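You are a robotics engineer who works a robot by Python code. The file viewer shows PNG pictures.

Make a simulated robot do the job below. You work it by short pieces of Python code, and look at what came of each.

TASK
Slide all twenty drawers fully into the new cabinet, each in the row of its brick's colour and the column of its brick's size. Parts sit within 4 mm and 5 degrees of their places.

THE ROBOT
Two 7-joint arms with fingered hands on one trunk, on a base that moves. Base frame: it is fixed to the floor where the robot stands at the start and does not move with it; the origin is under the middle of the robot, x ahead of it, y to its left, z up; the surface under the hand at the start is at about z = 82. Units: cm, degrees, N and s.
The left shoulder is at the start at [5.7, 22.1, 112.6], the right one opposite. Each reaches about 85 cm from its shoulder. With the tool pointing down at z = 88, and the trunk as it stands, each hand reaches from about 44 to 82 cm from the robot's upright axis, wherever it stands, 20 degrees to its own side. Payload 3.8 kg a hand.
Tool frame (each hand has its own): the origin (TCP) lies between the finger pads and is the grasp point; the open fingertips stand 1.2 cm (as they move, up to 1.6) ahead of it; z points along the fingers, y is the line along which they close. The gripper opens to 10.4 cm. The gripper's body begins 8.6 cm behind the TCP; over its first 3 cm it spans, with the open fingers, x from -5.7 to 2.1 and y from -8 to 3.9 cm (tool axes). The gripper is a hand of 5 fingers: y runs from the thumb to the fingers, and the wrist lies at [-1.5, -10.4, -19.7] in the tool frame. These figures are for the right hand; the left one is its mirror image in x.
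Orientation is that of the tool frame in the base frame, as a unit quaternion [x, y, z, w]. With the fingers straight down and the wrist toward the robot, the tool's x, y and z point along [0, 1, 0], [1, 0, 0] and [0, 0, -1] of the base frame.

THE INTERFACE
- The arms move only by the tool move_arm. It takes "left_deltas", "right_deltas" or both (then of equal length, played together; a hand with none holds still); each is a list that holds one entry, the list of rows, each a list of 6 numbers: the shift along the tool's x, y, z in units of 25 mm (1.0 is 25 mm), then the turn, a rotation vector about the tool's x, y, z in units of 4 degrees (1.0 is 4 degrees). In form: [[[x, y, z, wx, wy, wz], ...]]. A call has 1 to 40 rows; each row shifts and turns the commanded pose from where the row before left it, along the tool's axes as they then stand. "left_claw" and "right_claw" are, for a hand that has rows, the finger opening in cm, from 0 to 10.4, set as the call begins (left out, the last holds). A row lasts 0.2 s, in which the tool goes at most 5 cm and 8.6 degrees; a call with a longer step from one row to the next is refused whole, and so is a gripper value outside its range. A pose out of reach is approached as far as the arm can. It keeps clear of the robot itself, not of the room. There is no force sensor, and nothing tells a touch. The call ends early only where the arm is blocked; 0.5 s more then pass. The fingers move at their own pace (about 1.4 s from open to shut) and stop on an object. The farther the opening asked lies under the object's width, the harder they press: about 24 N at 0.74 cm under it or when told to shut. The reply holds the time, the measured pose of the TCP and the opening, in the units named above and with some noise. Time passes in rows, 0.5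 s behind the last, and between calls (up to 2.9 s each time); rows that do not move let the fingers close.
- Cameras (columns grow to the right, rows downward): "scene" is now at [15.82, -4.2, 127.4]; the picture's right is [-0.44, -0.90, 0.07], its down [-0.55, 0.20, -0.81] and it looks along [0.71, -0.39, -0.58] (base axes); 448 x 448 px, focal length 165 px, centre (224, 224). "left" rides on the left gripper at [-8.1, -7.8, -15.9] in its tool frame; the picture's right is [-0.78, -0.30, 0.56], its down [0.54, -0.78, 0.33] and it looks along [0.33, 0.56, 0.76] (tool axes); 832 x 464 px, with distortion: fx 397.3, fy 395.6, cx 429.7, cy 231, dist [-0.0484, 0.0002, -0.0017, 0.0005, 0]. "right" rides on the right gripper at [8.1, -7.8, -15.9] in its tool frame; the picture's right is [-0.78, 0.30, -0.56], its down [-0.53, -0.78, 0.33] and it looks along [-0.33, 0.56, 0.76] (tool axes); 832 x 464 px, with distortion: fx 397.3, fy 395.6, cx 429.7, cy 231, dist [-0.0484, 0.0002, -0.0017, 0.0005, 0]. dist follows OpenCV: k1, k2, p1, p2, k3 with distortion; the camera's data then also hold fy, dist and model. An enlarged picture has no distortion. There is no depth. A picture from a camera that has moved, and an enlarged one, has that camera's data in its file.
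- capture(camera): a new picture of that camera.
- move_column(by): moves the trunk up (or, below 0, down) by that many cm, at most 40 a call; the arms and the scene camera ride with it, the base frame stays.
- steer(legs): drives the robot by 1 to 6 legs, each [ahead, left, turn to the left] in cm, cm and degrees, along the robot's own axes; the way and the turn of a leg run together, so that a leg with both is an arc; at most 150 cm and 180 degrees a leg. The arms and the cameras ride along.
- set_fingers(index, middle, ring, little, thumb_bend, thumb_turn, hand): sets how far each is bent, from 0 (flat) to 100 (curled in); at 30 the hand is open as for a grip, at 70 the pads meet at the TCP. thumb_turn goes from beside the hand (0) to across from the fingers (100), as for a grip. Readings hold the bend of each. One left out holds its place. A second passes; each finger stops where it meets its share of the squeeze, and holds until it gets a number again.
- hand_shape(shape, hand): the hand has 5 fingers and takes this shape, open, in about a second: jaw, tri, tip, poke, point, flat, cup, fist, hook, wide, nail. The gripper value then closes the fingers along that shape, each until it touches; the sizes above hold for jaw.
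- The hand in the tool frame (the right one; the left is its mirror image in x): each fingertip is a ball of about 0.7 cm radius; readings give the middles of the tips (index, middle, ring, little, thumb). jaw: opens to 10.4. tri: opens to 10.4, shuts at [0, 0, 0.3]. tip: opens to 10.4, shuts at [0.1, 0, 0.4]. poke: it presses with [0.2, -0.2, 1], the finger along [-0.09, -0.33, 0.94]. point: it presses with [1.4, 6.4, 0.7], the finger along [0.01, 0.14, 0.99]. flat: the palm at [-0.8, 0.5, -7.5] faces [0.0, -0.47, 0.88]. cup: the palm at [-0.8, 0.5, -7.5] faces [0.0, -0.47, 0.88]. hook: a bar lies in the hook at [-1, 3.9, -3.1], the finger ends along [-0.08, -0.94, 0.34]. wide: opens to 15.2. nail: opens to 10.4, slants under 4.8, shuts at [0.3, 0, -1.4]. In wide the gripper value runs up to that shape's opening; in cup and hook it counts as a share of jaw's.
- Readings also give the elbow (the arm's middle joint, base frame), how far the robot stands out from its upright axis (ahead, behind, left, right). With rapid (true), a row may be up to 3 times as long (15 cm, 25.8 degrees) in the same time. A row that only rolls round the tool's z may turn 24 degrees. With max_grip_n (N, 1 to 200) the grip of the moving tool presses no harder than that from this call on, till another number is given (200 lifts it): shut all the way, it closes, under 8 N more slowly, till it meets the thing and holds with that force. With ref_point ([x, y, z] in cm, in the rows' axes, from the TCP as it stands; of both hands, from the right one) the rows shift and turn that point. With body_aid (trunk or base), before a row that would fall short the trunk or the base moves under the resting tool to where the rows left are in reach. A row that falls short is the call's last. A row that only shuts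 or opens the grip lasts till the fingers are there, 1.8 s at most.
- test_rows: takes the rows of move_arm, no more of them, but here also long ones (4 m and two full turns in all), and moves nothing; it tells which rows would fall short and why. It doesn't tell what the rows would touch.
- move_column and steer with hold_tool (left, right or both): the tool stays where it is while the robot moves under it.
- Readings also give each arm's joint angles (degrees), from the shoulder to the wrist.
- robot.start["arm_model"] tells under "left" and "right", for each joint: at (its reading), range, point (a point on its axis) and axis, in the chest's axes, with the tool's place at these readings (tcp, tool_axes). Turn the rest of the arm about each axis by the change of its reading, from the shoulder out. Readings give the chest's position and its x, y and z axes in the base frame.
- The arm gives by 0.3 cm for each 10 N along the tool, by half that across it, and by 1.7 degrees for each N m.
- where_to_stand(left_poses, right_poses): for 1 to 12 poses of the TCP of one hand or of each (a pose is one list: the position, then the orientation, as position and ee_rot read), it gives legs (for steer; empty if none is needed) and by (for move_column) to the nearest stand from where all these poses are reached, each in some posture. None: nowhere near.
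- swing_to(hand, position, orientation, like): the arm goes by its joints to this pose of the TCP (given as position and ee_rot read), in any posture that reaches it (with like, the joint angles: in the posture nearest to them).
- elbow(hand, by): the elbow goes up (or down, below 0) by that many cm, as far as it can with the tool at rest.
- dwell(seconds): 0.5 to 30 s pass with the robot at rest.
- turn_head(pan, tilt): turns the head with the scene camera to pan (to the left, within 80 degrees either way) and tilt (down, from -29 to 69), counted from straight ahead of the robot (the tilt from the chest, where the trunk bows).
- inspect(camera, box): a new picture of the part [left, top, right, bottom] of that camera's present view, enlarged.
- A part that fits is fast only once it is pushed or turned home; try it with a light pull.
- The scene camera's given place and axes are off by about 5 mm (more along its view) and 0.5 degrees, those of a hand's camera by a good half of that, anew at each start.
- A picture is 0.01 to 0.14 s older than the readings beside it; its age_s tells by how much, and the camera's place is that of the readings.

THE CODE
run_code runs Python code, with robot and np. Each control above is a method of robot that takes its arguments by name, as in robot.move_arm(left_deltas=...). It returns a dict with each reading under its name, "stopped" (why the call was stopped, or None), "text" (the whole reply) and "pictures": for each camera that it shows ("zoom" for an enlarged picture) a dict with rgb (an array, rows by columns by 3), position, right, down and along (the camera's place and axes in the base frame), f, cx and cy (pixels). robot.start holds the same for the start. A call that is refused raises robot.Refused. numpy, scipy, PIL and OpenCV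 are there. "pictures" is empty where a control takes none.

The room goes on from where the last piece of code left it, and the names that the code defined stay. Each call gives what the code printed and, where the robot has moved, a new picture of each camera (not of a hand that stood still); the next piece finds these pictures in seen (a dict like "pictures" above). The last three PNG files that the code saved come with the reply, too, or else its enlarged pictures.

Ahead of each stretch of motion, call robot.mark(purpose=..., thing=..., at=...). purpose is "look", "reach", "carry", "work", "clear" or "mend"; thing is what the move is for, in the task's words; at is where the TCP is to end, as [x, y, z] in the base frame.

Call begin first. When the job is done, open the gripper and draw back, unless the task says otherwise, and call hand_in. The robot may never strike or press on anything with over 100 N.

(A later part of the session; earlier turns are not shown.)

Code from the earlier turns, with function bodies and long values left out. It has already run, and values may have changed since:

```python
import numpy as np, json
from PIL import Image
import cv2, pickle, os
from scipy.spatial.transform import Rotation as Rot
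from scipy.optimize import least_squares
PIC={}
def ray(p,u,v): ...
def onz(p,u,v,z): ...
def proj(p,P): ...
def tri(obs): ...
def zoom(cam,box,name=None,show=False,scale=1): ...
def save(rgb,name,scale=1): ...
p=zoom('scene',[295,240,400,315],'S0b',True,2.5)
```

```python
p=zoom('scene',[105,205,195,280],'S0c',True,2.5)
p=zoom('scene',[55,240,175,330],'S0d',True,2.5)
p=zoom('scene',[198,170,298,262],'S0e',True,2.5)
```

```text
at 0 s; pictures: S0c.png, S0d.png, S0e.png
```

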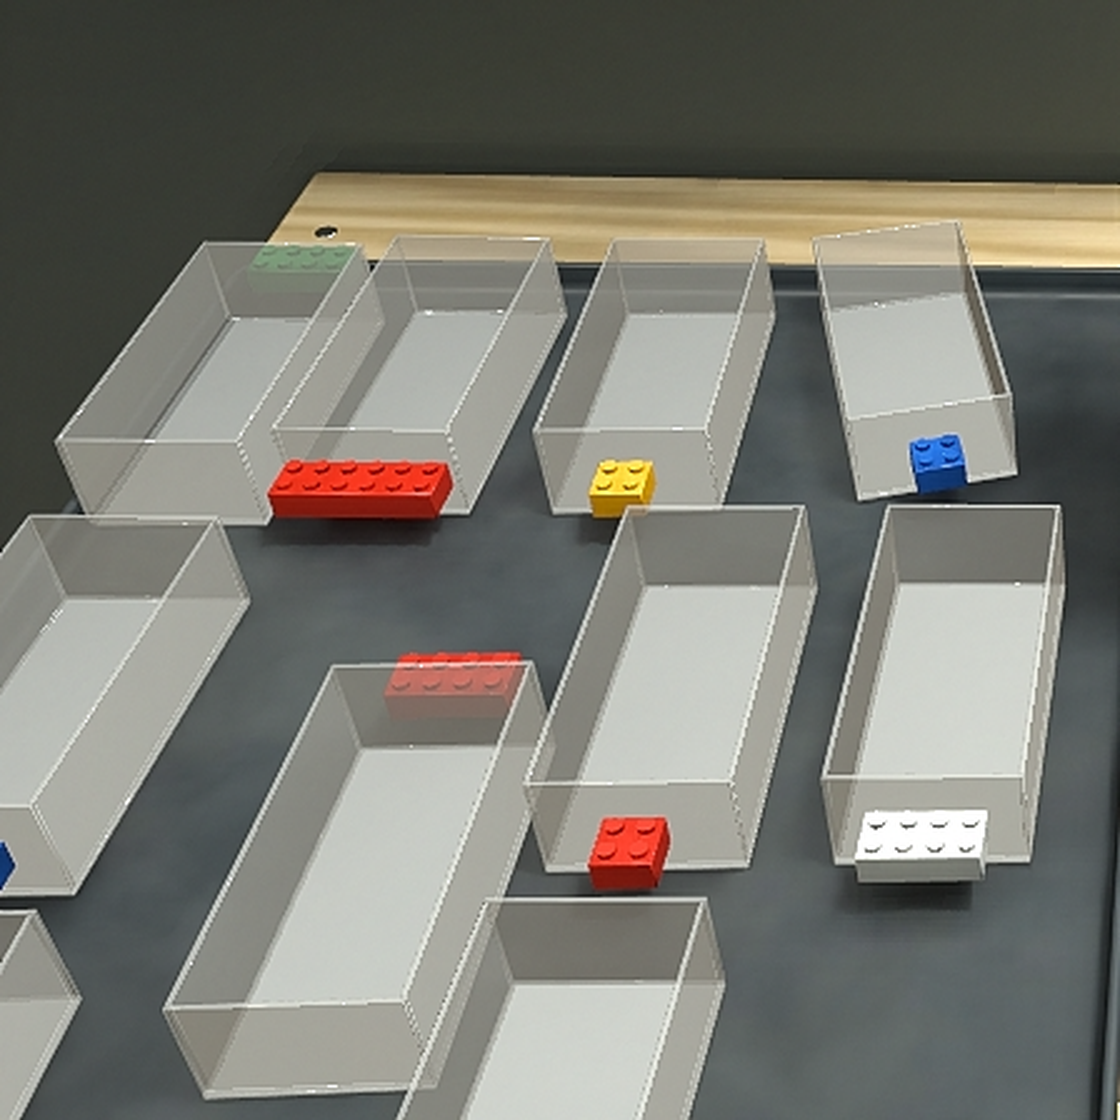

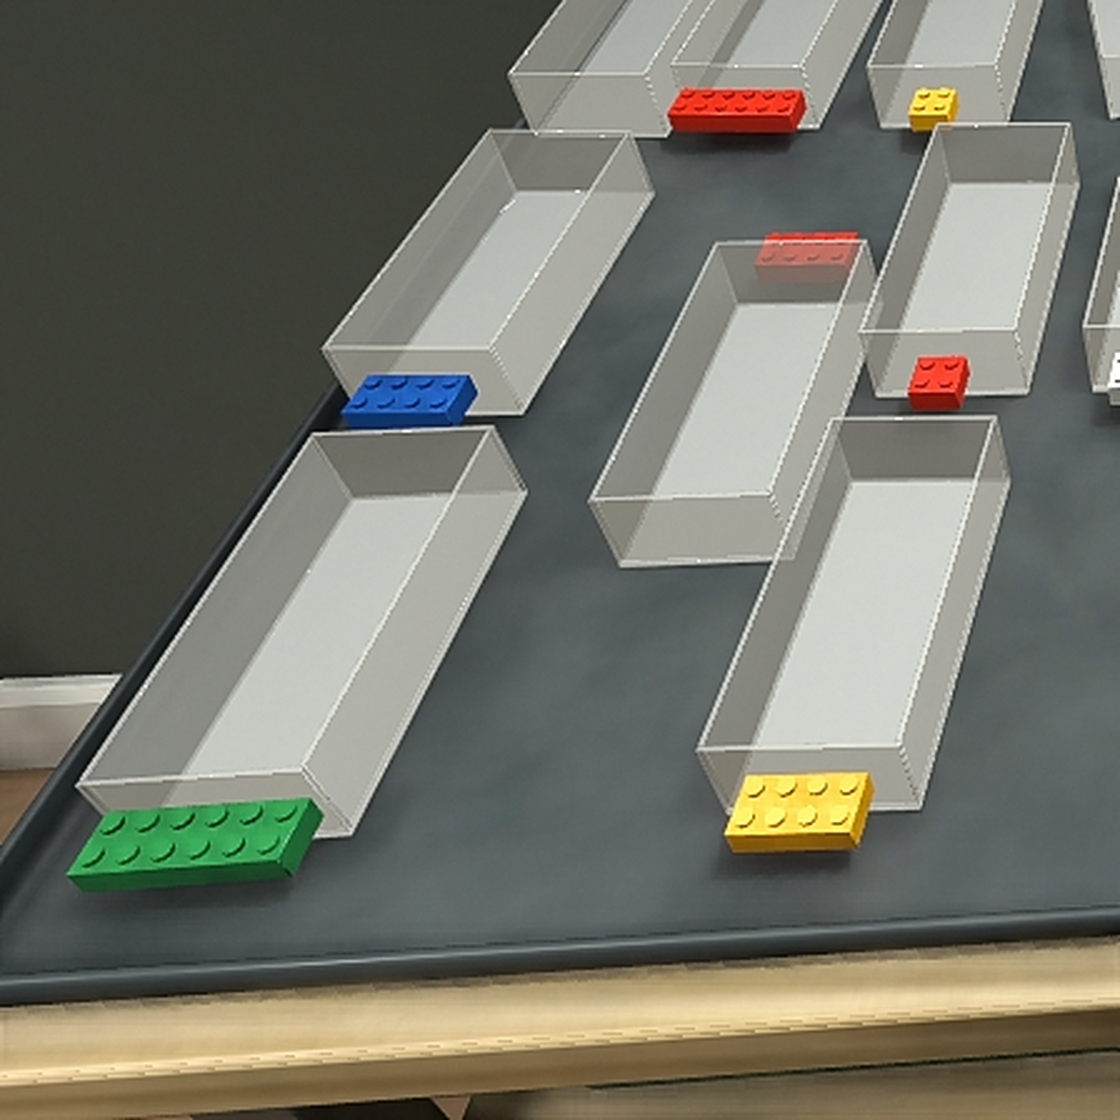

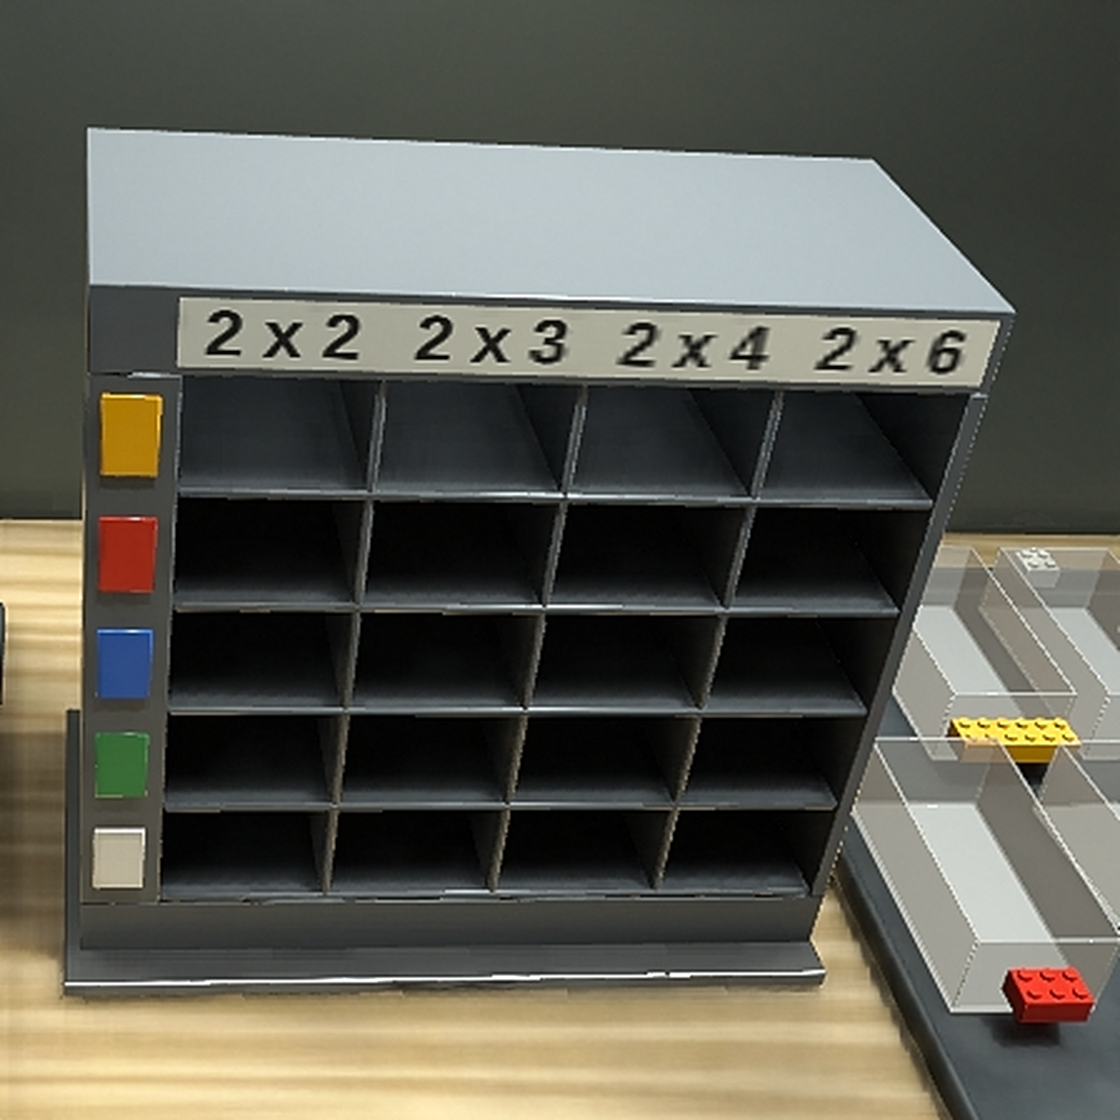

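```python
OBS={
'S0c':{'G4':dict(BRT=(57,440),BLT=(239,441),FRT=(205,242),FLT=(361,244),BLB=(266,523)),
 'R6':dict(FLT=(274,429),FRT=(446,429),BLT=(396,237),BRT=(548,239),FRB=(470,513),BRB=(567,313)),
 'Y2':dict(FLT=(535,429),FRT=(706,429),BLT=(613,240),BRT=(763,240),FLB=(553,513),BRB=(775,315)),
 'B2':dict(FLT=(847,419),FRT=(1009,393),BLT=(814,240),BRT=(959,222),FLB=(858,499),FRB=(1017,474)),
 'R2':dict(FLT=(525,785),FRT=(730,782),BLT=(628,507),BRT=(804,506),FLB=(547,871),FRB=(748,867),BRB=(817,585)),
 'W4':dict(FLT=(822,776),FRT=(1023,776),BLT=(888,506),BRT=(1060,506),FLB=(836,862),FRB=(1030,861)),
 'R4':dict(BRT=(165,1009),BLT=(405,1002),FRT=(332,665),FLT=(532,661),BRB=(207,1098))},
'S0d':{'B4':dict(FLT=(323,348),FRT=(492,347),BLT=(491,130),BRT=(632,133),FRB=(524,414),BRB=(654,194)),
 'G6':dict(FLT=(77,787),FRT=(304,766),BLT=(314,433),BRT=(493,425),FRB=(352,836),BRB=(527,490)),
 'Y4':dict(FLT=(697,749),FRT=(900,745),BLT=(833,419),BRT=(997,417),FRB=(921,809),BRB=(1009,480)),
 'R4':dict(BRT=(589,499),BLT=(772,492),FRT=(717,242),FLT=(866,240),BRB=(622,567))},
'L0a':{'B2':dict(BLT=(511,187),BRT=(621,120),FLT=(605,384),FRT=(734,318),FLB=(633,418),FRB=(755,354)),
 'Y2':dict(BLT=(367,242),BRT=(473,202),FLT=(386,459),FRT=(504,425),FRB=(533,455),FLB=(420,487)),
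 'R6':dict(BLT=(230,291),BRT=(324,258),FLT=(231,500),FRT=(334,473),FRB=(368,501)),
 'G4':dict(FRT=(126,338),FLT=(215,307),BRT=(124,539),BRB=(165,562)),
 'R2':dict(BLT=(475,520),BRT=(602,490)),'W4':dict(BLT=(668,473),BRT=(817,439)),'B4':dict(BLT=(137,606),BRT=(233,587))},
'L0b':{'Y4':dict(BLT=(514,235),BRT=(652,225),FLT=(537,565),FRT=(692,575),FRB=(719,568),BRB=(680,236)),
 'R4':dict(FRT=(354,51),FLT=(468,30),BRT=(370,325),BLT=(493,320),BRB=(409,331)),
 'R2':dict(FLT=(501,137),FRT=(635,119),FRB=(661,136)),'W4':dict(FLT=(698,110),FRT=(856,91),FRB=(872,112)),
 'B4':dict(FLT=(148,190),FRT=(250,180),FRB=(287,192)),'G6':dict(BLT=(176,268),BRT=(279,256),BRB=(320,264))},
'R0d':{'W4':dict(FLT=(557,303),FRT=(676,443),BLT=(902,229),BRT=(1002,351),FRB=(678,506),BRB=(990,411)),
 'R2':dict(FLT=(375,96),FRT=(503,238),BLT=(747,42),BRT=(851,168),FRB=(511,315),BRB=(848,236)),
 'Y4':dict(BLT=(228,122),BRT=(356,273),BRB=(376,350)),'Y2':dict(FRT=(882,61),FRB=(877,132)),'B2':dict(FLT=(979,161),FLB=(968,226)),
 'R4':dict(BLT=(76,108),BLB=(109,197),FLT=(517,45))},
'S0a':{'R3':dict(FLT=(229,746),FRT=(423,744),BLT=(94,477),BRT=(259,477),FLB=(194,841),BLB=(62,574)),
 'G2':dict(FLT=(547,751),FRT=(727,739),BLT=(340,485),BRT=(499,477),FLB=(502,844),BLB=(304,569)),
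 'Y6':dict(FLT=(196,418),FRT=(360,417),BRT=(221,221),FLB=(168,503)),
 'W2':dict(BRT=(403,419),BLT=(561,418),FRT=(260,223),FLT=(403,223),BLB=(527,504)),
 'G3':dict(BLT=(526,340),FLT=(838,337),BRT=(451,252),FRT=(749,253),FLB=(797,423)),
 'W6':dict(BRT=(918,733),BLT=(1103,733),FRT=(702,476),FLT=(865,476),BRB=(866,823),FRB=(657,559)),
 'W3':dict(BLT=(817,394),BRT=(968,395),FLT=(1040,629),FLB=(985,716)),
 'B6':dict(FLT=(634,831),FRT=(754,1002),BLT=(1043,828),FRB=(694,1095)),'Y3':dict(FLT=(604,1041),BLT=(1057,1039))},
'S0b':{'Y3':dict(FLT=(166,477),FRT=(252,621),BLT=(490,476),BRT=(602,614),FRB=(207,689),BRB=(543,684)),
 'B6':dict(FLT=(186,329),FRT=(271,451),BLT=(478,325),BRT=(579,439),BRB=(528,506),FRB=(228,516)),
 'B3':dict(FLT=(872,636),FRT=(1018,623),BLT=(597,356),BRT=(724,350),FLB=(806,701)),
 'W3':dict(BLT=(317,15),BRT=(425,15),FLT=(476,184),FRT=(597,181)),'W6':dict(BRT=(390,258),BLT=(521,257),BRB=(351,321))},
'R0b':{'R3':dict(FLB=(376,328),FLT=(412,308),FRB=(465,432),FRT=(502,417),BLT=(606,137),BRT=(685,237)),
 'G2':dict(FLB=(516,502),FLT=(555,487),FRB=(608,595),FRT=(651,587),BLT=(717,285),BRT=(802,375)),
 'Y6':dict(FLB=(677,207),FLT=(719,183),FRT=(794,279),BRT=(924,137)),
 'W2':dict(BRB=(771,322),BRT=(813,306),BLB=(845,411),BLT=(891,398),FRT=(941,157),FLT=(1008,243))},
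'R0c':{'Y3':dict(FRB=(334,327),FRT=(367,327),FLT=(507,190),BRT=(614,614),BRB=(574,602),FLB=(472,197)),
 'B6':dict(FLT=(735,144),FRT=(622,269),FRB=(583,272)),'G2':dict(FLB=(734,79),FLT=(778,63),FRT=(881,172),FRB=(835,181)),'B3':dict(BRT=(1081,610))}}
GRID={'S0e':{(1,4):(368,496),(2,4):(562,499),(3,4):(753,501),(1,3):(356,609),(2,3):(542,610),(3,3):(724,611),(1,2):(345,712),(2,2):(526,712),(3,2):(700,713),(1,1):(333,807),(2,1):(507,807),(3,1):(676,807)},
'R0a':{(1,4):(513,246),(2,4):(594,349),(3,4):(675,448),(1,3):(491,293),(2,3):(569,389),(3,3):(645,483),(1,2):(472,335),(2,2):(546,426),(3,2):(617,515),(1,1):(455,373),(2,1):(525,458),(3,1):(594,541)},
'L0c':{(1,4):(928,375),(2,4):(1199,301),(1,3):(916,436),(2,3):(1160,375),(1,2):(907,486),(2,2):(1126,437),(1,1):(898,529),(2,1):(1098,488)}}
FREE={'TFL':{'S0e':(90,285),'L0c':(599,364),'R0d':(1140,18)},'TFR':{'S0e':(1015,311),'R0a':(826,497)},'TBL':{'S0e':(88,127),'L0c':(525,87)},'TBR':{'S0e':(873,159),'R0a':(962,387)},
 'PFL':{'S0e':(64,984),'R0a':(304,321),'L0c':(671,660),'R0d':(951,576)},'PFR':{'S0e':(825,972),'R0a':(603,673)}}
SC={'S':2.5,'L':1.5,'R':1.5}
names=sorted({n for v in OBS.values() for n in v}); print(names,len(names))
def corner(d,dims,c,z0):
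    x,y,th=d; L,W,H=dims
    a=np.array([np.cos(th),np.sin(th)]);b=np.array([-a[1],a[0]])
    xy=np.array([x,y])+(L if c[0]=='B' else 0)*a+(W/2 if c[1]=='L' else -W/2)*b
    return np.array([*xy,z0+(H if c[2]=='T' else 0)])
def corr(p,c):
    # c: shift (camera axes, cm), turn (camera axes, deg)
    R=np.stack([p['right'],p['down'],p['along']],1); U,_,Vt=np.linalg.svd(R); R=U@Vt
    R2=R@Rot.from_rotvec(np.radians(c[3:6])).as_matrix()
    q=dict(p); q['position']=np.array(p['position'])+R@c[:3]; q['right'],q['down'],q['along']=R2.T
    return q
D0={}
for n in names:
    pts={}
    for im,v in OBS.items():
        for c,uv in v.get(n,{}).items():
            if c[2]=='T': pts[c]=onz(PIC[im],uv[0]/SC[im[0]],uv[1]/SC[im[0]],86)
    f=(pts['FLT']+pts['FRT'])/2
    v=(pts['BRT']-pts['FRT']); D0[n]=[f[0],f[1],np.arctan2(v[1],v[0])]
F0={k:tri([(PIC[im],uv[0]/SC[im[0]],uv[1]/SC[im[0]]) for im,uv in v.items()]) for k,v in FREE.items()}
print(F0)
def unpack(x):
    cams={'S':x[0:6],'L':x[6:12],'R':x[12:18]}; dims=x[18:21]; z0=x[21]; cab=x[22:28]
    D={n:x[28+3*i:31+3*i] for i,n in enumerate(names)}; o=28+60
    F={k:x[o+3*i:o+3+3*i] for i,k in enumerate(FREE)}
    return cams,dims,z0,cab,D,F
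def gridp(cab,i,j):
    x,y,z,th,px,pz=cab; b=np.array([-np.sin(th),np.cos(th),0])
    return np.array([x,y,z])-b*(i-2)*px+np.array([0,0,j*pz])
def res(x,ret=False):
    cams,dims,z0,cab,D,F=unpack(x); r=[];lab=[]
    P={im:corr(PIC[im],cams[im[0]]) for im in list(OBS)+list(GRID)}
    for im,v in OBS.items():
        for n,cs in v.items():
            for c,uv in cs.items():
                r+=list((proj(P[im],corner(D[n],dims,c,z0))[0]*SC[im[0]]-uv)/1.0);lab.append((im,n,c))
    for im,v in GRID.items():
        for (i,j),uv in v.items():
            r+=list((proj(P[im],gridp(cab,i,j))[0]*SC[im[0]]-uv)/1.5);lab.append((im,i,j))
    for k,v in FREE.items():
        for im,uv in v.items():
            r+=list(proj(P[im],F[k])[0]*SC[im[0]]-uv);lab.append((im,k))
    if ret: return np.array(r).reshape(-1,2),lab
    r+=list(cams['S']/np.array([.3,.3,.5,.3,.3,.3]))+list(cams['L']/np.array([.2,.2,.3,.2,.2,.2]))+list(cams['R']/np.array([.2,.2,.3,.2,.2,.2]))
    return np.array(r)
x0=np.concatenate([np.zeros(18),[12,5,3.5],[82.5],[58,-35,85,-0.5,5.5,4],*[D0[n] for n in names],*[F0[k][0] for k in FREE]])
sol=least_squares(res,x0,loss='soft_l1')
cams,dims,z0,cab,D,F=unpack(sol.x)
print(cams,dims,z0,cab,np.degrees(cab[3]))
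for n in names: print(n,D[n][:2],round(np.degrees(D[n][2]),1))
print(F)
r,lab=res(sol.x,True); print(np.sqrt((r**2).mean()))
for rr,l in zip(r,lab):
    if np.linalg.norm(rr)>2.5: print(l,rr)
```

```text
['B2', 'B3', 'B4', 'B6', 'G2', 'G3', 'G4', 'G6', 'R2', 'R3', 'R4', 'R6', 'W2', 'W3', 'W4', 'W6', 'Y2', 'Y3', 'Y4', 'Y6'] 20
{'TFL': (array([ 58.34, -20.28, 106.74]), [0.3, 0.23, 0.1]), 'TFR': (array([ 48.92, -44.21, 106.91]), [0.11, 0.11]), 'TBL': (array([ 69.06, -24.33, 106.76]), [0.24, 0.24]), 'TBR': (array([ 59.63, -48.27, 106.92]), [0.11, 0.11]), 'PFL': (array([ 57.18, -19.15,  82.28]), [0.31, 0.07, 0.24, 0.09]), 'PFR': (array([ 47.42, -43.61,  82.8 ]), [0.12, 0.12])}
{'S': array([-0.4 , -0.03,  0.09,  0.04,  0.13, -0.05]), 'L': array([ 0.06, -0.11, -0.19, -0.13,  0.09,  0.01]), 'R': array([-0.08,  0.07, -0.04,  0.05,  0.34, -0.28])} [11.04  5.2   3.38] 81.74863892275432 [ 53.71 -33.37  84.5   -0.36   5.78   3.93] -20.723864002238656
B2 [ 70.57 -13.81] -5.7
B3 [ 20.95 -66.68] -18.5
B4 [63.2  13.12] -21.7
B6 [ 36.4 -53.9] -110.7
G2 [ 41.04 -57.65] -17.0
G3 [ 54.5  -81.39] 70.1
G4 [87.44  4.68] 159.4
G6 [49.08 16.55] -19.3
R2 [57.6  -2.77] -20.6
R3 [ 44.09 -49.8 ] -21.6
R4 [63.93  1.45] 160.0
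R6 [75.49  2.77] -21.4
W2 [ 63.46 -69.22] 159.4
W3 [ 39.04 -75.22] -21.7
W4 [54.95 -9.81] -21.5
W6 [ 47.7  -71.99] 157.6
Y2 [72.76 -4.53] -19.4
Y3 [ 32.12 -47.68] -112.1
Y4 [43.78  2.57] -22.0
Y6 [ 55.5  -59.13] -21.1
{'TFL': array([ 58.45, -20.29, 106.64]), 'TFR': array([ 49.34, -44.4 , 106.68]), 'TBL': array([ 69.12, -24.3 , 106.77]), 'TBR': array([ 60.19, -48.52, 106.69]), 'PFL': array([ 57.32, -19.27,  82.01]), 'PFR': array([ 47.91, -43.98,  82.21])}
1.1343481401883024
('S0c', 'R6', 'BRB') [-1.08  2.78]
('S0c', 'R2', 'BRB') [-0.66  3.24]
('S0c', 'R4', 'BLT') [-0.42 -2.64]
('S0d', 'G6', 'FLT') [ 1.98 -3.56]
('S0d', 'G6', 'FRT') [-1.43  2.07]
('S0d', 'G6', 'FRB') [ 0.34 -3.63]
('L0b', 'R4', 'BLT') [ 2.32 -3.78]
('L0b', 'B4', 'FRT') [-3.33 -0.16]
('R0d', 'R2', 'FRT') [-2.02  1.84]
('S0a', 'R3', 'FRT') [2.53 2.8 ]
('S0a', 'R3', 'BLT') [-7.14 -1.11]
('S0a', 'R3', 'BLB') [-4.25 -8.81]
('S0a', 'G2', 'BLT') [-2.12 -2.16]
('S0a', 'G2', 'BLB') [-1.61  2.18]
('S0a', 'W2', 'BRT') [ 2.49 -1.03]
('S0a', 'W2', 'BLT') [3.92 0.58]
('S0a', 'G3', 'FLT') [2.36 3.03]
('S0a', 'W6', 'FRT') [-0.41 -3.48]
('S0a', 'B6', 'FLT') [-0.04  3.27]
('S0b', 'B6', 'FRT') [-0.02 -2.64]
('S0b', 'B6', 'BRT') [2.09 1.66]
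at 0 s; pictures: none, as the robot has not moved
```

```python
p=zoom('left',[700,115,832,190],'L0d',True,1.5)
p=zoom('scene',[205,195,255,250],'S0f',True,2.5)
p=zoom('scene',[0,0,448,448],'S0g',True,2.5)
TH=cab[3]; U=np.array([np.cos(TH),np.sin(TH),0]);V=np.array([-np.sin(TH),np.cos(TH),0]);Z=np.array([0,0,1.]);O=np.array([cab[0],cab[1],0])
RC=np.stack([U,V,Z],1)
def toC(P): return (np.array(P)-O)@RC
def fromC(P): return np.array(P)@RC.T+O
for n in names: print(n,toC([*D[n][:2],0])[:2],round(np.degrees(D[n][2]-TH),1))
for k in F: print(k,toC(F[k]))
def cp(im): return corr(PIC[im],cams[im[0]])
print('table back left',toC(onz(cp('S0c'),317/2.5,173/2.5,81.5)),toC(onz(cp('L0a'),155/1.5,202/1.5,81.5)))
print('table back right',toC(onz(cp('S0a'),657/2.5,210/2.5,81.5)))
print('table front',toC(onz(cp('S0d'),500/2.5,1050/2.5,81.5)),toC(onz(cp('S0b'),500/2.5,1025/2.5,81.5)))
print('tray L back',toC(onz(cp('L0a'),810/1.5,85/1.5,82.5)),'tray R back',toC(onz(cp('R0a'),866/1.5,510/1.5,82.5)),'tray R front',toC(onz(cp('R0c'),55/1.5,300/1.5,82.5)))
print('robot',toC([0,0,0]))
```

```text
B2 [ 8.85 24.26] 15.0
B3 [-18.85 -42.75] 2.2
B4 [-7.57 46.84] -1.0
B6 [ -8.92 -25.33] -90.0
G2 [ -3.25 -27.2 ] 3.7
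G3 [ 17.73 -44.63] 90.8
G4 [18.09 47.53] 180.1
G6 [-21.99  45.05] 1.4
R2 [-7.19 29.99] 0.2
R3 [ -3.18 -18.77] -0.9
R4 [-2.75 36.18] 180.7
R6 [ 7.58 41.5 ] -0.6
W2 [ 21.81 -30.08] 180.1
W3 [  1.1  -44.34] -1.0
W4 [-7.17 22.47] -0.7
W6 [  8.05 -38.25] 178.4
Y2 [ 7.62 33.72] 1.3
Y3 [-15.13 -21.03] -91.4
Y4 [-22.   30.1] -1.3
Y6 [ 10.8  -23.46] -0.4
TFL [ -0.19  13.91 106.64]
TFR [ -0.18 -11.87 106.68]
TBL [ 11.21  13.93 106.77]
TBR [ 11.42 -11.88 106.69]
PFL [-1.61 14.46 82.01]
PFR [ -1.66 -11.97  82.21]
table back left [28.68 50.96 81.5 ] [28.91 51.02 81.5 ]
table back right [ 28.94 -47.65  81.5 ]
table front [-27.47  36.32  81.5 ] [-27.34 -23.75  81.5 ]
tray L back [20.46 17.65 82.5 ] tray R back [ 23.3  -14.87  82.5 ] tray R front [-22.34 -14.92  82.5 ]
robot [-62.04  12.2    0.  ]
at 0 s; pictures: L0d.png, S0f.png, S0g.png
```

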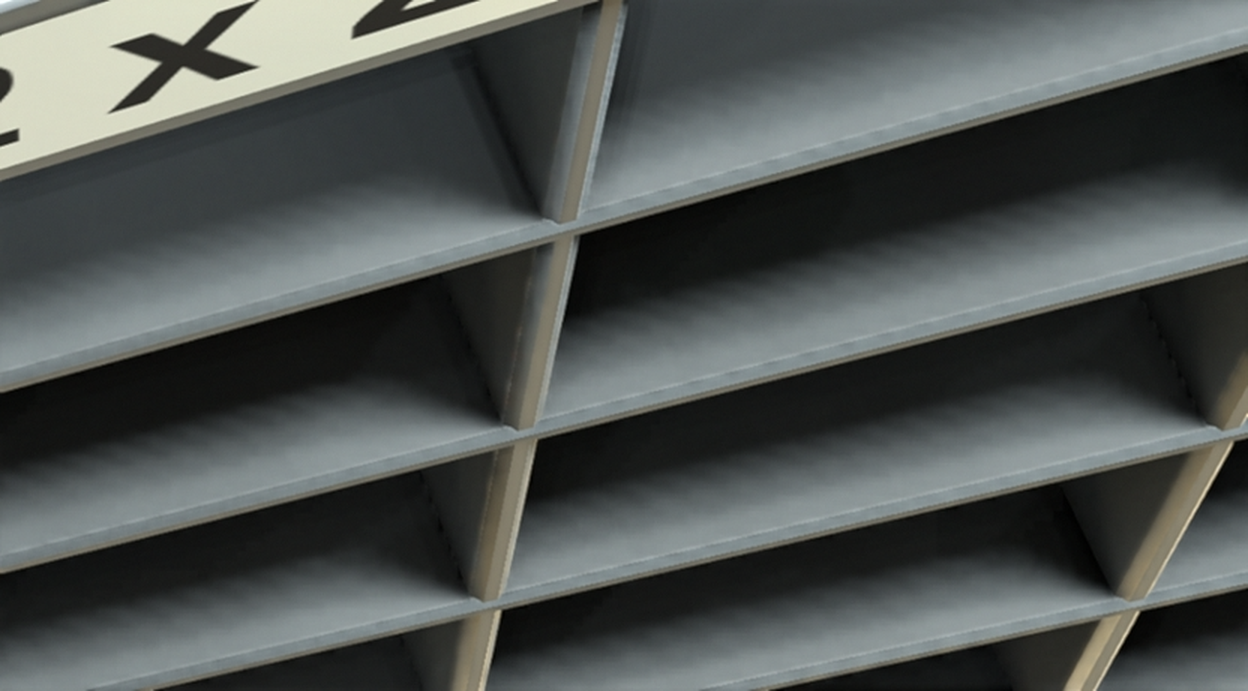

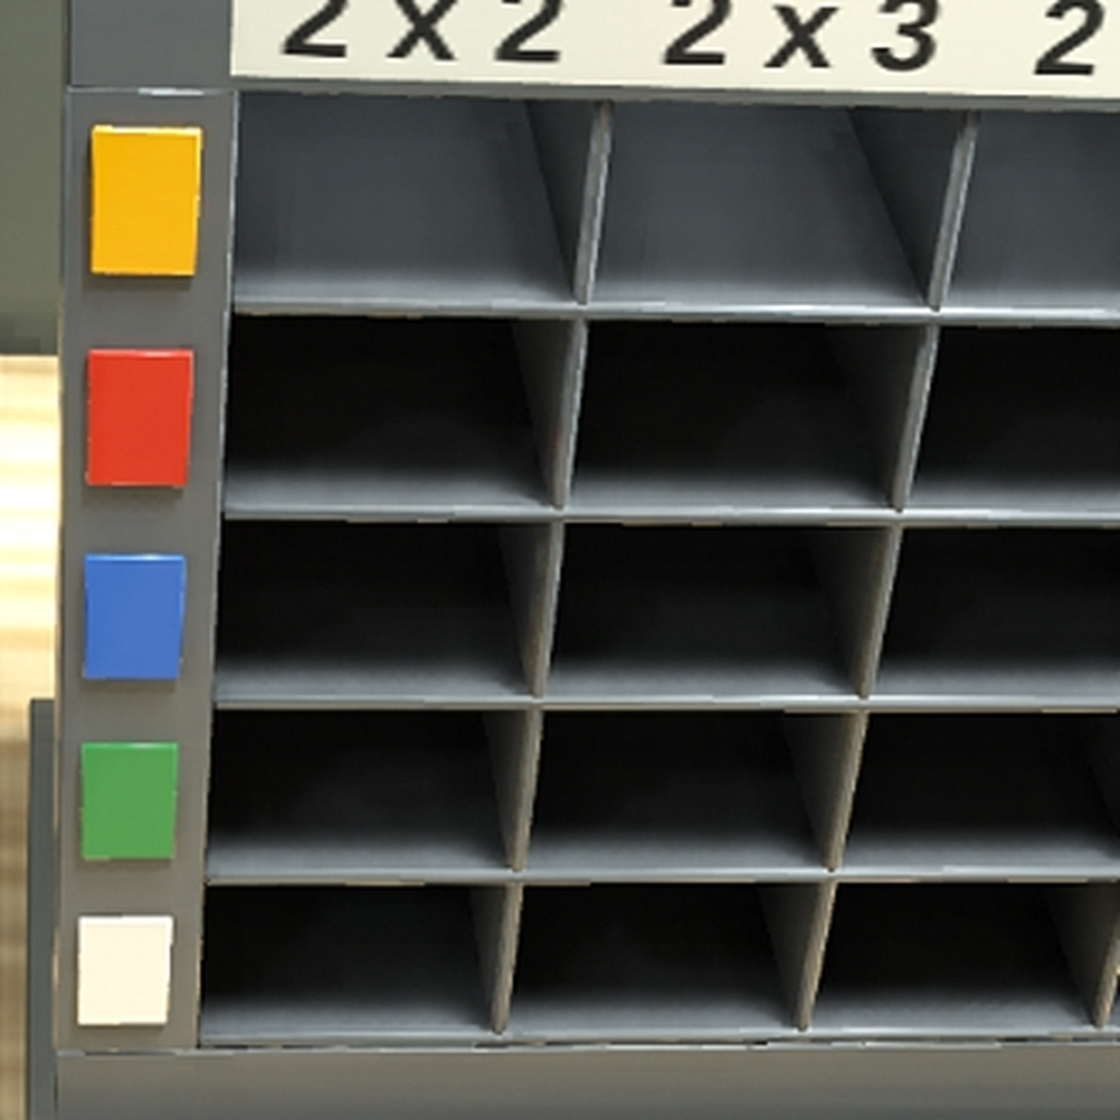

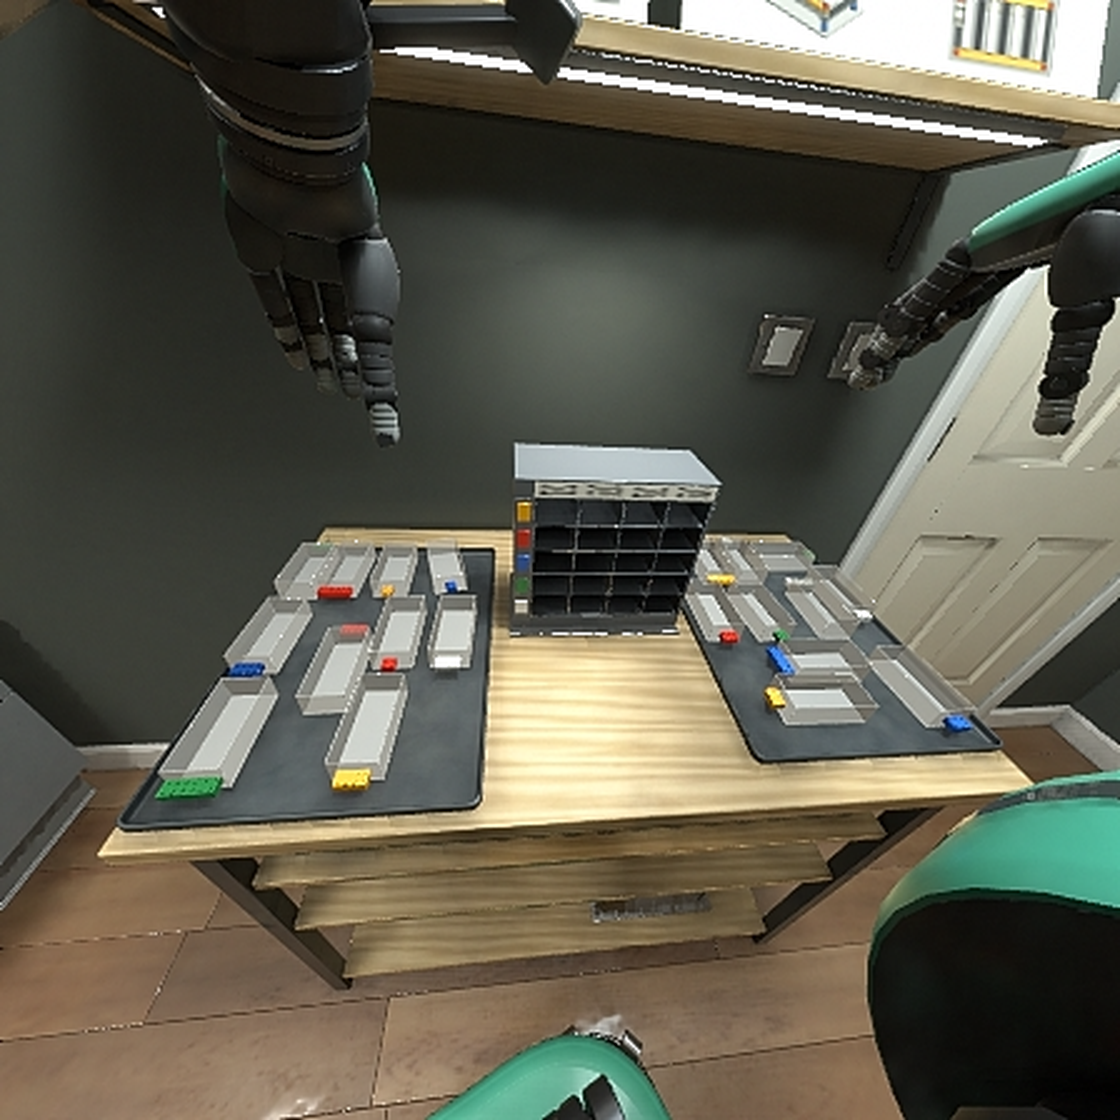

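```python
p=cp('S0g')
for nm,uv,z in [('skirt L',(130,770),0),('skirt R',(1030,726),0),('leg L',(348,988),0),('leg R',(757,942),0),('base tip',(600,1040),20),('base tip',(600,1040),10),('tbl FL',(100,853),81.5),('tbl FR',(1030,785),81.5),('corner',(1072,724),0)]:
    print(nm,toC(onz(p,uv[0]/2.5,uv[1]/2.5,z)))
def onu(p,u,v,u0):
    d=ray(p,u,v); o=np.array(p['position']); t=(u0-toC(o)[0])/(d@U); return toC(o+t*d)
for u0 in (30,32): print('shelf back',onu(p,600/2.5,125/2.5,u0),onu(p,945/2.5,172/2.5,u0),'switch',onu(p,782/2.5,345/2.5,u0))
for u0 in (5,10,15): print('shelf front',onu(p,800/2.5,75/2.5,u0))
print('switch tri',[toC(t[0]) for t in [tri([(p,782/2.5,345/2.5),(corr(PIC['s0_right'],cams['R']),668,164)])]])
# brick corners of W4: top face
for nm,o in {'top front right':[('R0d',597,458),('L0b',838,150),('S0c',981,859)],'top front left':[('R0d',524,371),('L0b',740,158),('S0c',855,859)],'top back right':[('R0d',650,444),('L0b',831,107),('S0c',988,810)],'bot front right':[('R0d',599,474),('S0c',983,882)]}.items():
    X,e=tri([(cp(im),u/SC[im[0]],v/SC[im[0]]) for im,u,v in o]); print(nm,toC(X)-np.array([*toC([*D['W4'][:2],0])[:2],z0]),e)
# kinematics
AM=robot.start['arm_model']
def rotm(ax,deg):
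    k=np.array(ax)/np.linalg.norm(ax); a=np.radians(deg); K=np.array([[0,-k[2],k[1]],[k[2],0,-k[0]],[-k[1],k[0],0]])
    return np.eye(3)+np.sin(a)*K+(1-np.cos(a))*K@K
KM={}
for h in AM:
    m=AM[h]; R0=np.array(m['tool_axes']).T; u_,_,vt=np.linalg.svd(R0)
    KM[h]=dict(at=np.array(m['at']),rng=np.array(m['range']),pt=np.array(m['point']),ax=np.array(m['axis'])/np.linalg.norm(m['axis'],axis=1)[:,None],p=np.array(m['tcp']),R=u_@vt)
def fk(h,q):
    m=KM[h];R=np.eye(3);t=np.zeros(3);pts=[];axs=[]
    for i in range(7):
        pts.append(R@m['pt'][i]+t);axs.append(R@m['ax'][i])
        Ri=rotm(m['ax'][i],q[i]-m['at'][i]); t=t+R@(m['pt'][i]-Ri@m['pt'][i]); R=R@Ri
    return R@m['p']+t,R@m['R'],np.array(pts),np.array(axs)
for h in KM:
    m=KM[h]; print(h,[(m['R'].T@(m['pt'][i]-m['p'])) for i in (5,6)],m['R'].T@m['ax'][6])
    print(fk(h,[0,0,0,0,0,0,0])[2])
```

```text
skirt L [ 26.56 123.16   0.  ]
skirt R [  27.34 -180.3     0.  ]
leg L [-23.8   47.87   0.  ]
leg R [-23.51 -44.64   0.  ]
base tip [-37.05  -1.5   20.  ]
base tip [-36.25  -2.97  10.  ]
tbl FL [-27.28  50.73  81.5 ]
tbl FR [-26.7  -47.13  81.5 ]
corner [  27.37 -199.01    0.  ]
shelf back [ 30.     3.26 142.73] [ 30.   -47.47 142.65] switch [ 30.   -31.87 119.28]
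shelf back [ 32.     2.97 143.14] [ 32.   -49.11 143.06] switch [ 32.   -33.08 119.06]
shelf front [  5.    -9.87 142.19]
shelf front [ 10.   -12.25 143.66]
shelf front [ 15.   -14.64 145.13]
switch tri [array([ 27.63, -30.35, 119.59])]
top front right [-1.66 -1.55  2.01] [0.01, 0.03, 0.03]
top front left [-1.57  1.7   2.  ] [0.03, 0.04, 0.03]
top back right [-0.16 -1.62  2.15] [0.05, 0.04, 0.04]
bot front right [-1.66 -1.56  1.12] [0.03, 0.03]
left [array([  1.5 , -10.44, -19.72]), array([  1.49,  -7.13, -15.33])] [ 0.  -0.6 -0.8]
[[  3.97  15.22   0.02]
 [  3.97  22.12   0.02]
 [  3.98  22.12  -8.75]
 [  6.93  22.12 -29.19]
 [  3.97  22.11 -39.69]
 [  3.98  22.11 -61.99]
 [  3.98  22.11 -67.49]]
right [array([ -1.5 , -10.44, -19.73]), array([ -1.5 ,  -7.13, -15.33])] [-0.   0.6  0.8]
[[  3.97 -15.19   0.02]
 [  3.97 -22.1    0.03]
 [  3.97 -22.1   -8.73]
 [  6.93 -22.1  -29.17]
 [  3.98 -22.11 -39.67]
 [  3.98 -22.11 -61.98]
 [  3.97 -22.11 -67.48]]
at 0 s; pictures: none, as the robot has not moved
```

```python
def ik(h,p,R,q0,iters=60,qref=None):
    q=np.array(q0,float); rng=KM[h]['rng']
    for it in range(iters):
        pp,RR,pts,axs=fk(h,q)
        e=np.concatenate([(p-pp)/20,Rot.from_matrix(R@RR.T).as_rotvec()])
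        J=np.vstack([np.cross(axs,pp-pts).T/20,axs.T])
        dq=J.T@np.linalg.solve(J@J.T+1e-4*np.eye(6),e)
        n=np.abs(dq).max()
        if n>0.4: dq*=0.4/n
        q=q+np.degrees(dq)
        if np.linalg.norm(e)<1e-3: return q,True
    return q,False
def sweep(h,p,R):
    # all postures (analytic swivel) for a tool pose in chest axes; returns list of (margin,q,elbow)
    m=KM[h]; _,Rz,pz,az=fk(h,np.zeros(7)); S=pz[1]; W=p+R@(m['R'].T@(m['pt'][5]-m['p']))
    d=np.linalg.norm(W-S)
    qs=np.linspace(12,144,265); E=pz[3]
    if not hasattr(sweep,'t'): sweep.t={}
    if h not in sweep.t: sweep.t[h]=np.array([np.linalg.norm(E+rotm(az[3],a)@(pz[5]-E)-S) for a in qs])
    t=sweep.t[h]
    if d>t.max() or d<t.min(): return []
    q4=np.interp(-d,-t,qs); R4=rotm(az[3],q4); w0=(E+R4@(pz[5]-E)-S)/d; w=(W-S)/d
    c=np.cross(w0,w); Rb=rotm(c,np.degrees(np.arctan2(np.linalg.norm(c),w0@w)))
    out=[]; sg=lambda a,i:np.sign(a[i])
    for sw in range(0,360,6):
        Rs=rotm(w,sw)@Rb
        e=Rot.from_matrix(Rs).as_euler('YXZ',degrees=True)
        Rw=(Rs@R4).T@R@Rz.T
        ax6='X' if abs(az[5][0])>0.7 else 'Y'
        f=Rot.from_matrix(Rw).as_euler('Z'+ax6+'Z',degrees=True)
        for ee in (e,np.array([e[0]+180,180-e[1],e[2]+180])):
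          for ff in (f,np.array([f[0]+180,-f[1],f[2]+180])):
            q=np.array([ee[0]*sg(az[0],1),ee[1]*sg(az[1],0),ee[2]*sg(az[2],2),q4,ff[0]*sg(az[4],2),ff[1]*sg(az[5],0 if ax6=='X' else 1),ff[2]*sg(az[6],2)])
            q=(q+180)%360-180
            mg=min((q-m['rng'][:,0]).min(),(m['rng'][:,1]-q).min())
            if mg>0: out.append((mg,q,S+Rs@(E-S)))
    return out
def Rt(yaw=0,tilt=0,roll=0):
    # tool orientation in cabinet axes: fingers down, wrist toward the robot; yaw to the left; tilt = fingers point forward
    R0=np.array([[0,1,0],[1,0,0],[0,0,-1.]])
    return rotm([0,0,1],yaw)@rotm([0,1,0],-tilt)@rotm([1,0,0],roll)@R0
def chest_at(u,v,hd,dz,pitch=9.47):
    Rb=rotm([0,0,1],hd); return np.array([u,v,0])+Rb@np.array([1.7,0,113.29+dz]),Rb@rotm([0,1,0],pitch)
def best(h,P,R,ch):
    o=sweep(h,ch[1].T@(np.array(P)-ch[0]),ch[1].T@R)
    o=[x for x in o if x[1][5]<0]
    return max(o,key=lambda x:x[0]) if o else None
DC={n:np.array([*toC([*D[n][:2],0])[:2],(np.degrees(D[n][2]-TH)+180)%360-180]) for n in names}
def pickpose(n):
    u,v,a=DC[n]; return np.array([u-0.74*np.cos(np.radians(a)),v-0.74*np.sin(np.radians(a)),83.9]),Rt(a)
b=best('left',[-12,0,95],Rt(),chest_at(-58,0,0,0)); print(b); ch=chest_at(-58,0,0,0); pp,RR,_,_=fk('left',b[1]); print(ch[0]+ch[1]@pp,ch[1]@RR)
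for st in [(-62,12.2,20.7,0),(-58,0,0,0),(-58,0,0,10),(-58,0,0,20),(-62,0,0,12)]:
    ch=chest_at(*st); s=[]
    for n in names:
        h='left' if DC[n][1]>0 else 'right'; b=best(h,*pickpose(n),ch); s.append(f"{n}:{'--' if b is None else int(b[0])}")
    print(st,' '.join(s))
    for h in ('left','right'):
        s=[]
        for v in (8.7,-8.7):
            for z in (86.7,102.5):
                for u,t in ((-13,0),(-5.5,0),(-2,30)):
                    b=best(h,[u,v,z],Rt(0,t),ch); s.append('--' if b is None else str(int(b[0])))
                s.append('|')
        print('   ',h,' '.join(s))
```

```text
(np.float64(24.36608845407244), array([102.96,  30.22, -89.56, 119.63,  56.71, -90.02,  89.29]), array([30.01, 34.27,  6.03]))
[-12.     0.01  95.02] [[-0.  1.  0.]
 [ 1.  0.  0.]
 [ 0.  0. -1.]]
(-62, 12.2, 20.7, 0) B2:-- B3:40 B4:55 B6:31 G2:38 G3:-- G4:-- G6:20 R2:47 R3:28 R4:-- R6:15 W2:-- W3:54 W4:37 W6:-- Y2:17 Y3:18 Y4:16 Y6:67
    left 19 11 16 | 19 11 17 | -- -- -- | -- -- -- |
    right 9 24 19 | 11 25 12 | 3 18 13 | 5 20 6 |
(-58, 0, 0, 0) B2:53 B3:16 B4:42 B6:18 G2:32 G3:-- G4:-- G6:14 R2:24 R3:30 R4:-- R6:67 W2:-- W3:57 W4:21 W6:-- Y2:63 Y3:7 Y4:-- Y6:60
    left 14 30 24 | 16 31 18 | 32 33 31 | 34 33 32 |
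    right 32 33 31 | 34 33 33 | 14 29 24 | 16 31 18 |
(-58, 0, 0, 10) B2:60 B3:25 B4:50 B6:18 G2:40 G3:-- G4:-- G6:23 R2:32 R3:39 R4:-- R6:59 W2:-- W3:66 W4:30 W6:-- Y2:69 Y3:7 Y4:7 Y6:60
    left 21 36 36 | 13 28 20 | 33 32 32 | 33 33 30 |
    right 33 32 32 | 33 33 30 | 21 36 36 | 13 28 20 |
(-58, 0, 0, 20) B2:52 B3:40 B4:65 B6:22 G2:55 G3:-- G4:-- G6:38 R2:47 R3:53 R4:-- R6:36 W2:-- W3:59 W4:44 W6:-- Y2:50 Y3:13 Y4:23 Y6:42
    left 34 49 53 | 16 32 28 | 32 28 26 | 32 33 33 |
    right 32 28 26 | 33 33 33 | 34 49 53 | 16 32 28 |
(-62, 0, 0, 12) B2:51 B3:34 B4:61 B6:23 G2:52 G3:-- G4:-- G6:31 R2:43 R3:50 R4:-- R6:35 W2:-- W3:60 W4:41 W6:-- Y2:50 Y3:13 Y4:16 Y6:40
    left 31 47 47 | 21 38 29 | 33 28 29 | 34 31 33 |
    right 33 28 29 | 34 32 33 | 31 47 47 | 21 38 29 |
at 0 s; pictures: none, as the robot has not moved
```

```python
LAST={}
def upd(r,show=True):
    LAST.clear(); LAST.update(r)
    if r.get('stopped'): print('STOPPED',r['stopped'])
    return r
def pose(h,r=None):
    r=r or LAST
    return toC(r[h+'_position']),RC.T@Rot.from_quat(r[h+'_ee_rot']).as_matrix()
def ypr(R):
    M=R@Rt().T; e=Rot.from_matrix(M).as_euler('ZYX',degrees=True); return np.array([e[0],-e[1],e[2]])
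def state(hs=('left','right')):
    for h in hs:
        p,R=pose(h); print(h,p,'yaw/tilt/roll',ypr(R),'w',LAST[h+'_width'],'q',LAST[h+'_joint angles'],'elbow',toC(LAST[h+'_elbow']))
def body():
    b=LAST['robot x, y, heading']; print('base',toC([b[0],b[1],0])[:2],round(b[2]-np.degrees(TH),2),'chest',toC(LAST['chest position']),LAST['chest axes'],LAST['trunk travel left (down, up)'],LAST['stands out'],'t',LAST['time_s'])
robot.mark(purpose='reach',thing='the stand in front of the cabinet, for the drawers',at=[49.3,-6.1,118.3])
upd(robot.move_column(by=15,hold_tool='both')); state(); body()
upd(robot.steer(legs=[[-1.8,-11.2,-20.9]],hold_tool='both')); state(); body()
upd(robot.turn_head(pan=0,tilt=42)); print(LAST['text'])
```

```text
left [-13.83  23.87 118.36] yaw/tilt/roll [20.72 -0.08 -0.08] w 10.36 q [86.4, 11.5, -68.9, 93.8, 48.9, -100.8, 70.4] elbow [-41.65  46.82 126.93]
right [-17.52 -16.19 122.04] yaw/tilt/roll [20.72 -0.08 -0.08] w 10.34 q [-11.5, 61.2, 58.5, 129.4, 78.7, -104.9, 14.3] elbow [-44.11 -33.48 116.55]
base [-62.01  12.45] 20.72 chest [-64.17  11.41 128.49] [[0.9996, 0.0, -0.0281], [0.0, 1.0, 0.0001], [0.0281, -0.0001, 0.9996]] [-35.6, 10.1] [56.9, 31.6, 31.8, 55.6] t 2.9
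left [-13.57  23.84 118.31] yaw/tilt/roll [20.72 -0.    0.  ] w 10.36 q [77.4, 56.9, -56.6, 117.7, 55.8, -102.1, 68.6] elbow [-41.98  45.77 125.66]
right [-17.47 -16.18 122.18] yaw/tilt/roll [20.4  -0.16 -0.16] w 10.36 q [-24.4, 124.1, 43.1, 120.7, 100.8, -53.1, 36.5] elbow [-49.94 -44.23 143.47]
base [-61.44   0.72] -0.28 chest [-63.85   0.97 128.48] [[0.9336, -0.3572, -0.0291], [0.3574, 0.934, 0.0], [0.0272, -0.0103, 0.9996]] [-35.4, 10.2] [55.0, 35.8, 52.8, 53.0] t 6.8
time_s: 8.1
left_position: [49.47, -6.27, 118.31]
left_ee_rot: [0.707, 0.707, 0.0, 0.0]
left_width: 10.36
left_shape: jaw
left_bend: [30.0, 30.0, 30.0, 30.0, 30.0, 97.0]
left_fingertips: [[-0.64, 5.83, 0.33], [1.14, 5.97, 0.44], [2.84, 5.99, 0.02], [4.34, 5.75, -1.89], [0.05, -5.92, 0.12]]
left_joint angles: [77.5, 56.9, -56.6, 117.7, 55.8, -102.2, 68.6]
left_elbow: [30.64, 24.3, 125.66]
right_position: [31.66, -42.34, 122.18]
right_ee_rot: [0.709, 0.705, -0.002, 0.0]
right_width: 10.36
right_shape: jaw
right_bend: [30.0, 30.0, 30.0, 30.0, 30.0, 97.0]
right_fingertips: [[0.62, 5.79, 0.29], [-1.04, 5.93, 0.39], [-2.77, 5.86, 0.05], [-4.32, 5.71, -1.93], [-0.01, -5.94, 0.12]]
right_joint angles: [-24.4, 124.1, 43.1, 120.7, 100.8, -53.1, 36.5]
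right_elbow: [-8.65, -57.06, 143.47]
trunk travel left (down, up): [-35.4, 10.2]
robot x, y, heading: [-3.49, -10.94, -21.0]
stands out: [55.1, 35.8, 52.8, 53.0]
chest position: [-5.65, -9.88, 128.48]
chest axes: [[0.9336, -0.3571, -0.0292], [0.3573, 0.934, 0.0], [0.0273, -0.0104, 0.9996]]
head pan, tilt: [0.1, 42.0]
at 8 s; pictures: scene
```

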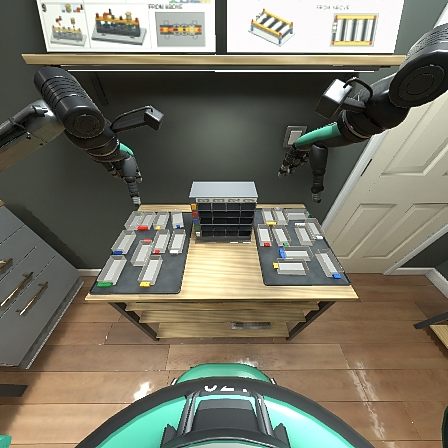

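```python
CORR={'scene':cams['S'].copy(),'left':cams['L'].copy(),'right':cams['R'].copy()}
def camC(p,cam,c=None):
    # picture with corrected camera, in cabinet axes
    q=corr(p,CORR[cam] if c is None else c)
    q['position']=toC(q['position'])
    for k in ('right','down','along'): q[k]=q[k]@RC
    return q
DL,DW,DH=11.04,5.2,3.38; Z0=81.75
PX,PZ,ZG=cab[4],cab[5],cab[2]
def dsegs(n=None,full=True):
    L,W,H=DL,DW/2,DH
    s=[((0,W,H),(L,W,H)),((0,-W,H),(L,-W,H)),((0,W,H),(0,-W,H)),((L,W,H),(L,-W,H))]
    if full:
        s+=[((0,W,0),(L,W,0)),((0,-W,0),(L,-W,0)),((0,W,0),(0,-W,0)),((L,W,0),(L,-W,0))]+[((x,y,0),(x,y,H)) for x in (0,L) for y in (W,-W)]
    if n:
        w=int(n[1])*0.4; z=2.08
        s+=[((0,w,z),(-1.6,w,z)),((0,-w,z),(-1.6,-w,z)),((-1.6,w,z),(-1.6,-w,z)),((-1.6,w,z-.96),(-1.6,-w,z-.96))]
    return np.array(s,float)
def place(segs,p,R): return segs@R.T+np.array(p)
def dworld(n): u,v,a=DC[n]; return np.array([u,v,Z0]),rotm([0,0,1],a)
def csegs():
    s=[((0,2*PX,ZG+j*PZ),(0,-2*PX,ZG+j*PZ)) for j in range(6)]+[((0,(2-i)*PX,ZG),(0,(2-i)*PX,ZG+5*PZ)) for i in range(5)]
    return np.array(s,float)
def overlay(q,seglist,name,scale=1.5,cols=((255,0,255),(0,255,255),(255,255,0),(0,255,0)),pts=None,dash=True):
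    im=np.array(Image.fromarray(q['rgb'].astype(np.uint8)).resize((int(q['rgb'].shape[1]*scale),int(q['rgb'].shape[0]*scale)),Image.LANCZOS))
    for k,segs in enumerate(seglist):
        for a,b in segs:
            if min((a-q['position'])@q['along'],(b-q['position'])@q['along'])<2: continue
            e=proj(q,[a,b])*scale; n=int(min(400,max(2,np.linalg.norm(e[0]-e[1])/9)))
            for x,y in proj(q,a+(b-a)*np.linspace(0,1,n)[:,None])*scale:
                if -5<x<3000 and -5<y<3000: cv2.circle(im,(int((x-.5)*16),int((y-.5)*16)),17,cols[k%len(cols)],-1,cv2.LINE_AA,4)
    if pts is not None:
        for x,y in np.array(pts)*scale: cv2.circle(im,(int((x-.5)*16),int((y-.5)*16)),24,(255,0,0),-1,cv2.LINE_AA,4)
    save(im,name); return im
def zoomon(cam,P,pad=1.0,full=None,name=None):
    # enlarged picture round the 3D points P (cabinet axes)
    full=full or robot.capture(camera=cam)['pictures'][cam]
    uv=proj(camC(full,cam),np.reshape(P,(-1,3))); H,W=full['rgb'].shape[:2]
    lo=uv.min(0);hi=uv.max(0); c=(lo+hi)/2; s=(hi-lo)/2*pad+2
    lo=np.clip(c-s,0,[W-8,H-8]);hi=np.clip(c+s,8,[W,H])
    p=zoom(cam,[lo[0],lo[1],hi[0],hi[1]],name); p['cam']=cam; return p
alld=lambda ns:np.concatenate([place(dsegs(n),*dworld(n)) for n in ns])
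LN=[n for n in names if DC[n][1]>0]; RN=[n for n in names if DC[n][1]<0]
for nm,sg in (('S1a',alld(LN)),('S1b',alld(RN)),('S1c',csegs())):
    p=zoomon('scene',sg,1.05 if nm!='S1c' else 1.4,name=nm); overlay(camC(p,'scene'),[sg],nm,2.5)
print(camC(p,'scene')['position'])
```

```text
[-51.77   1.29 141.85]
at 8 s; pictures: S1a.png, S1b.png, S1c.png
```

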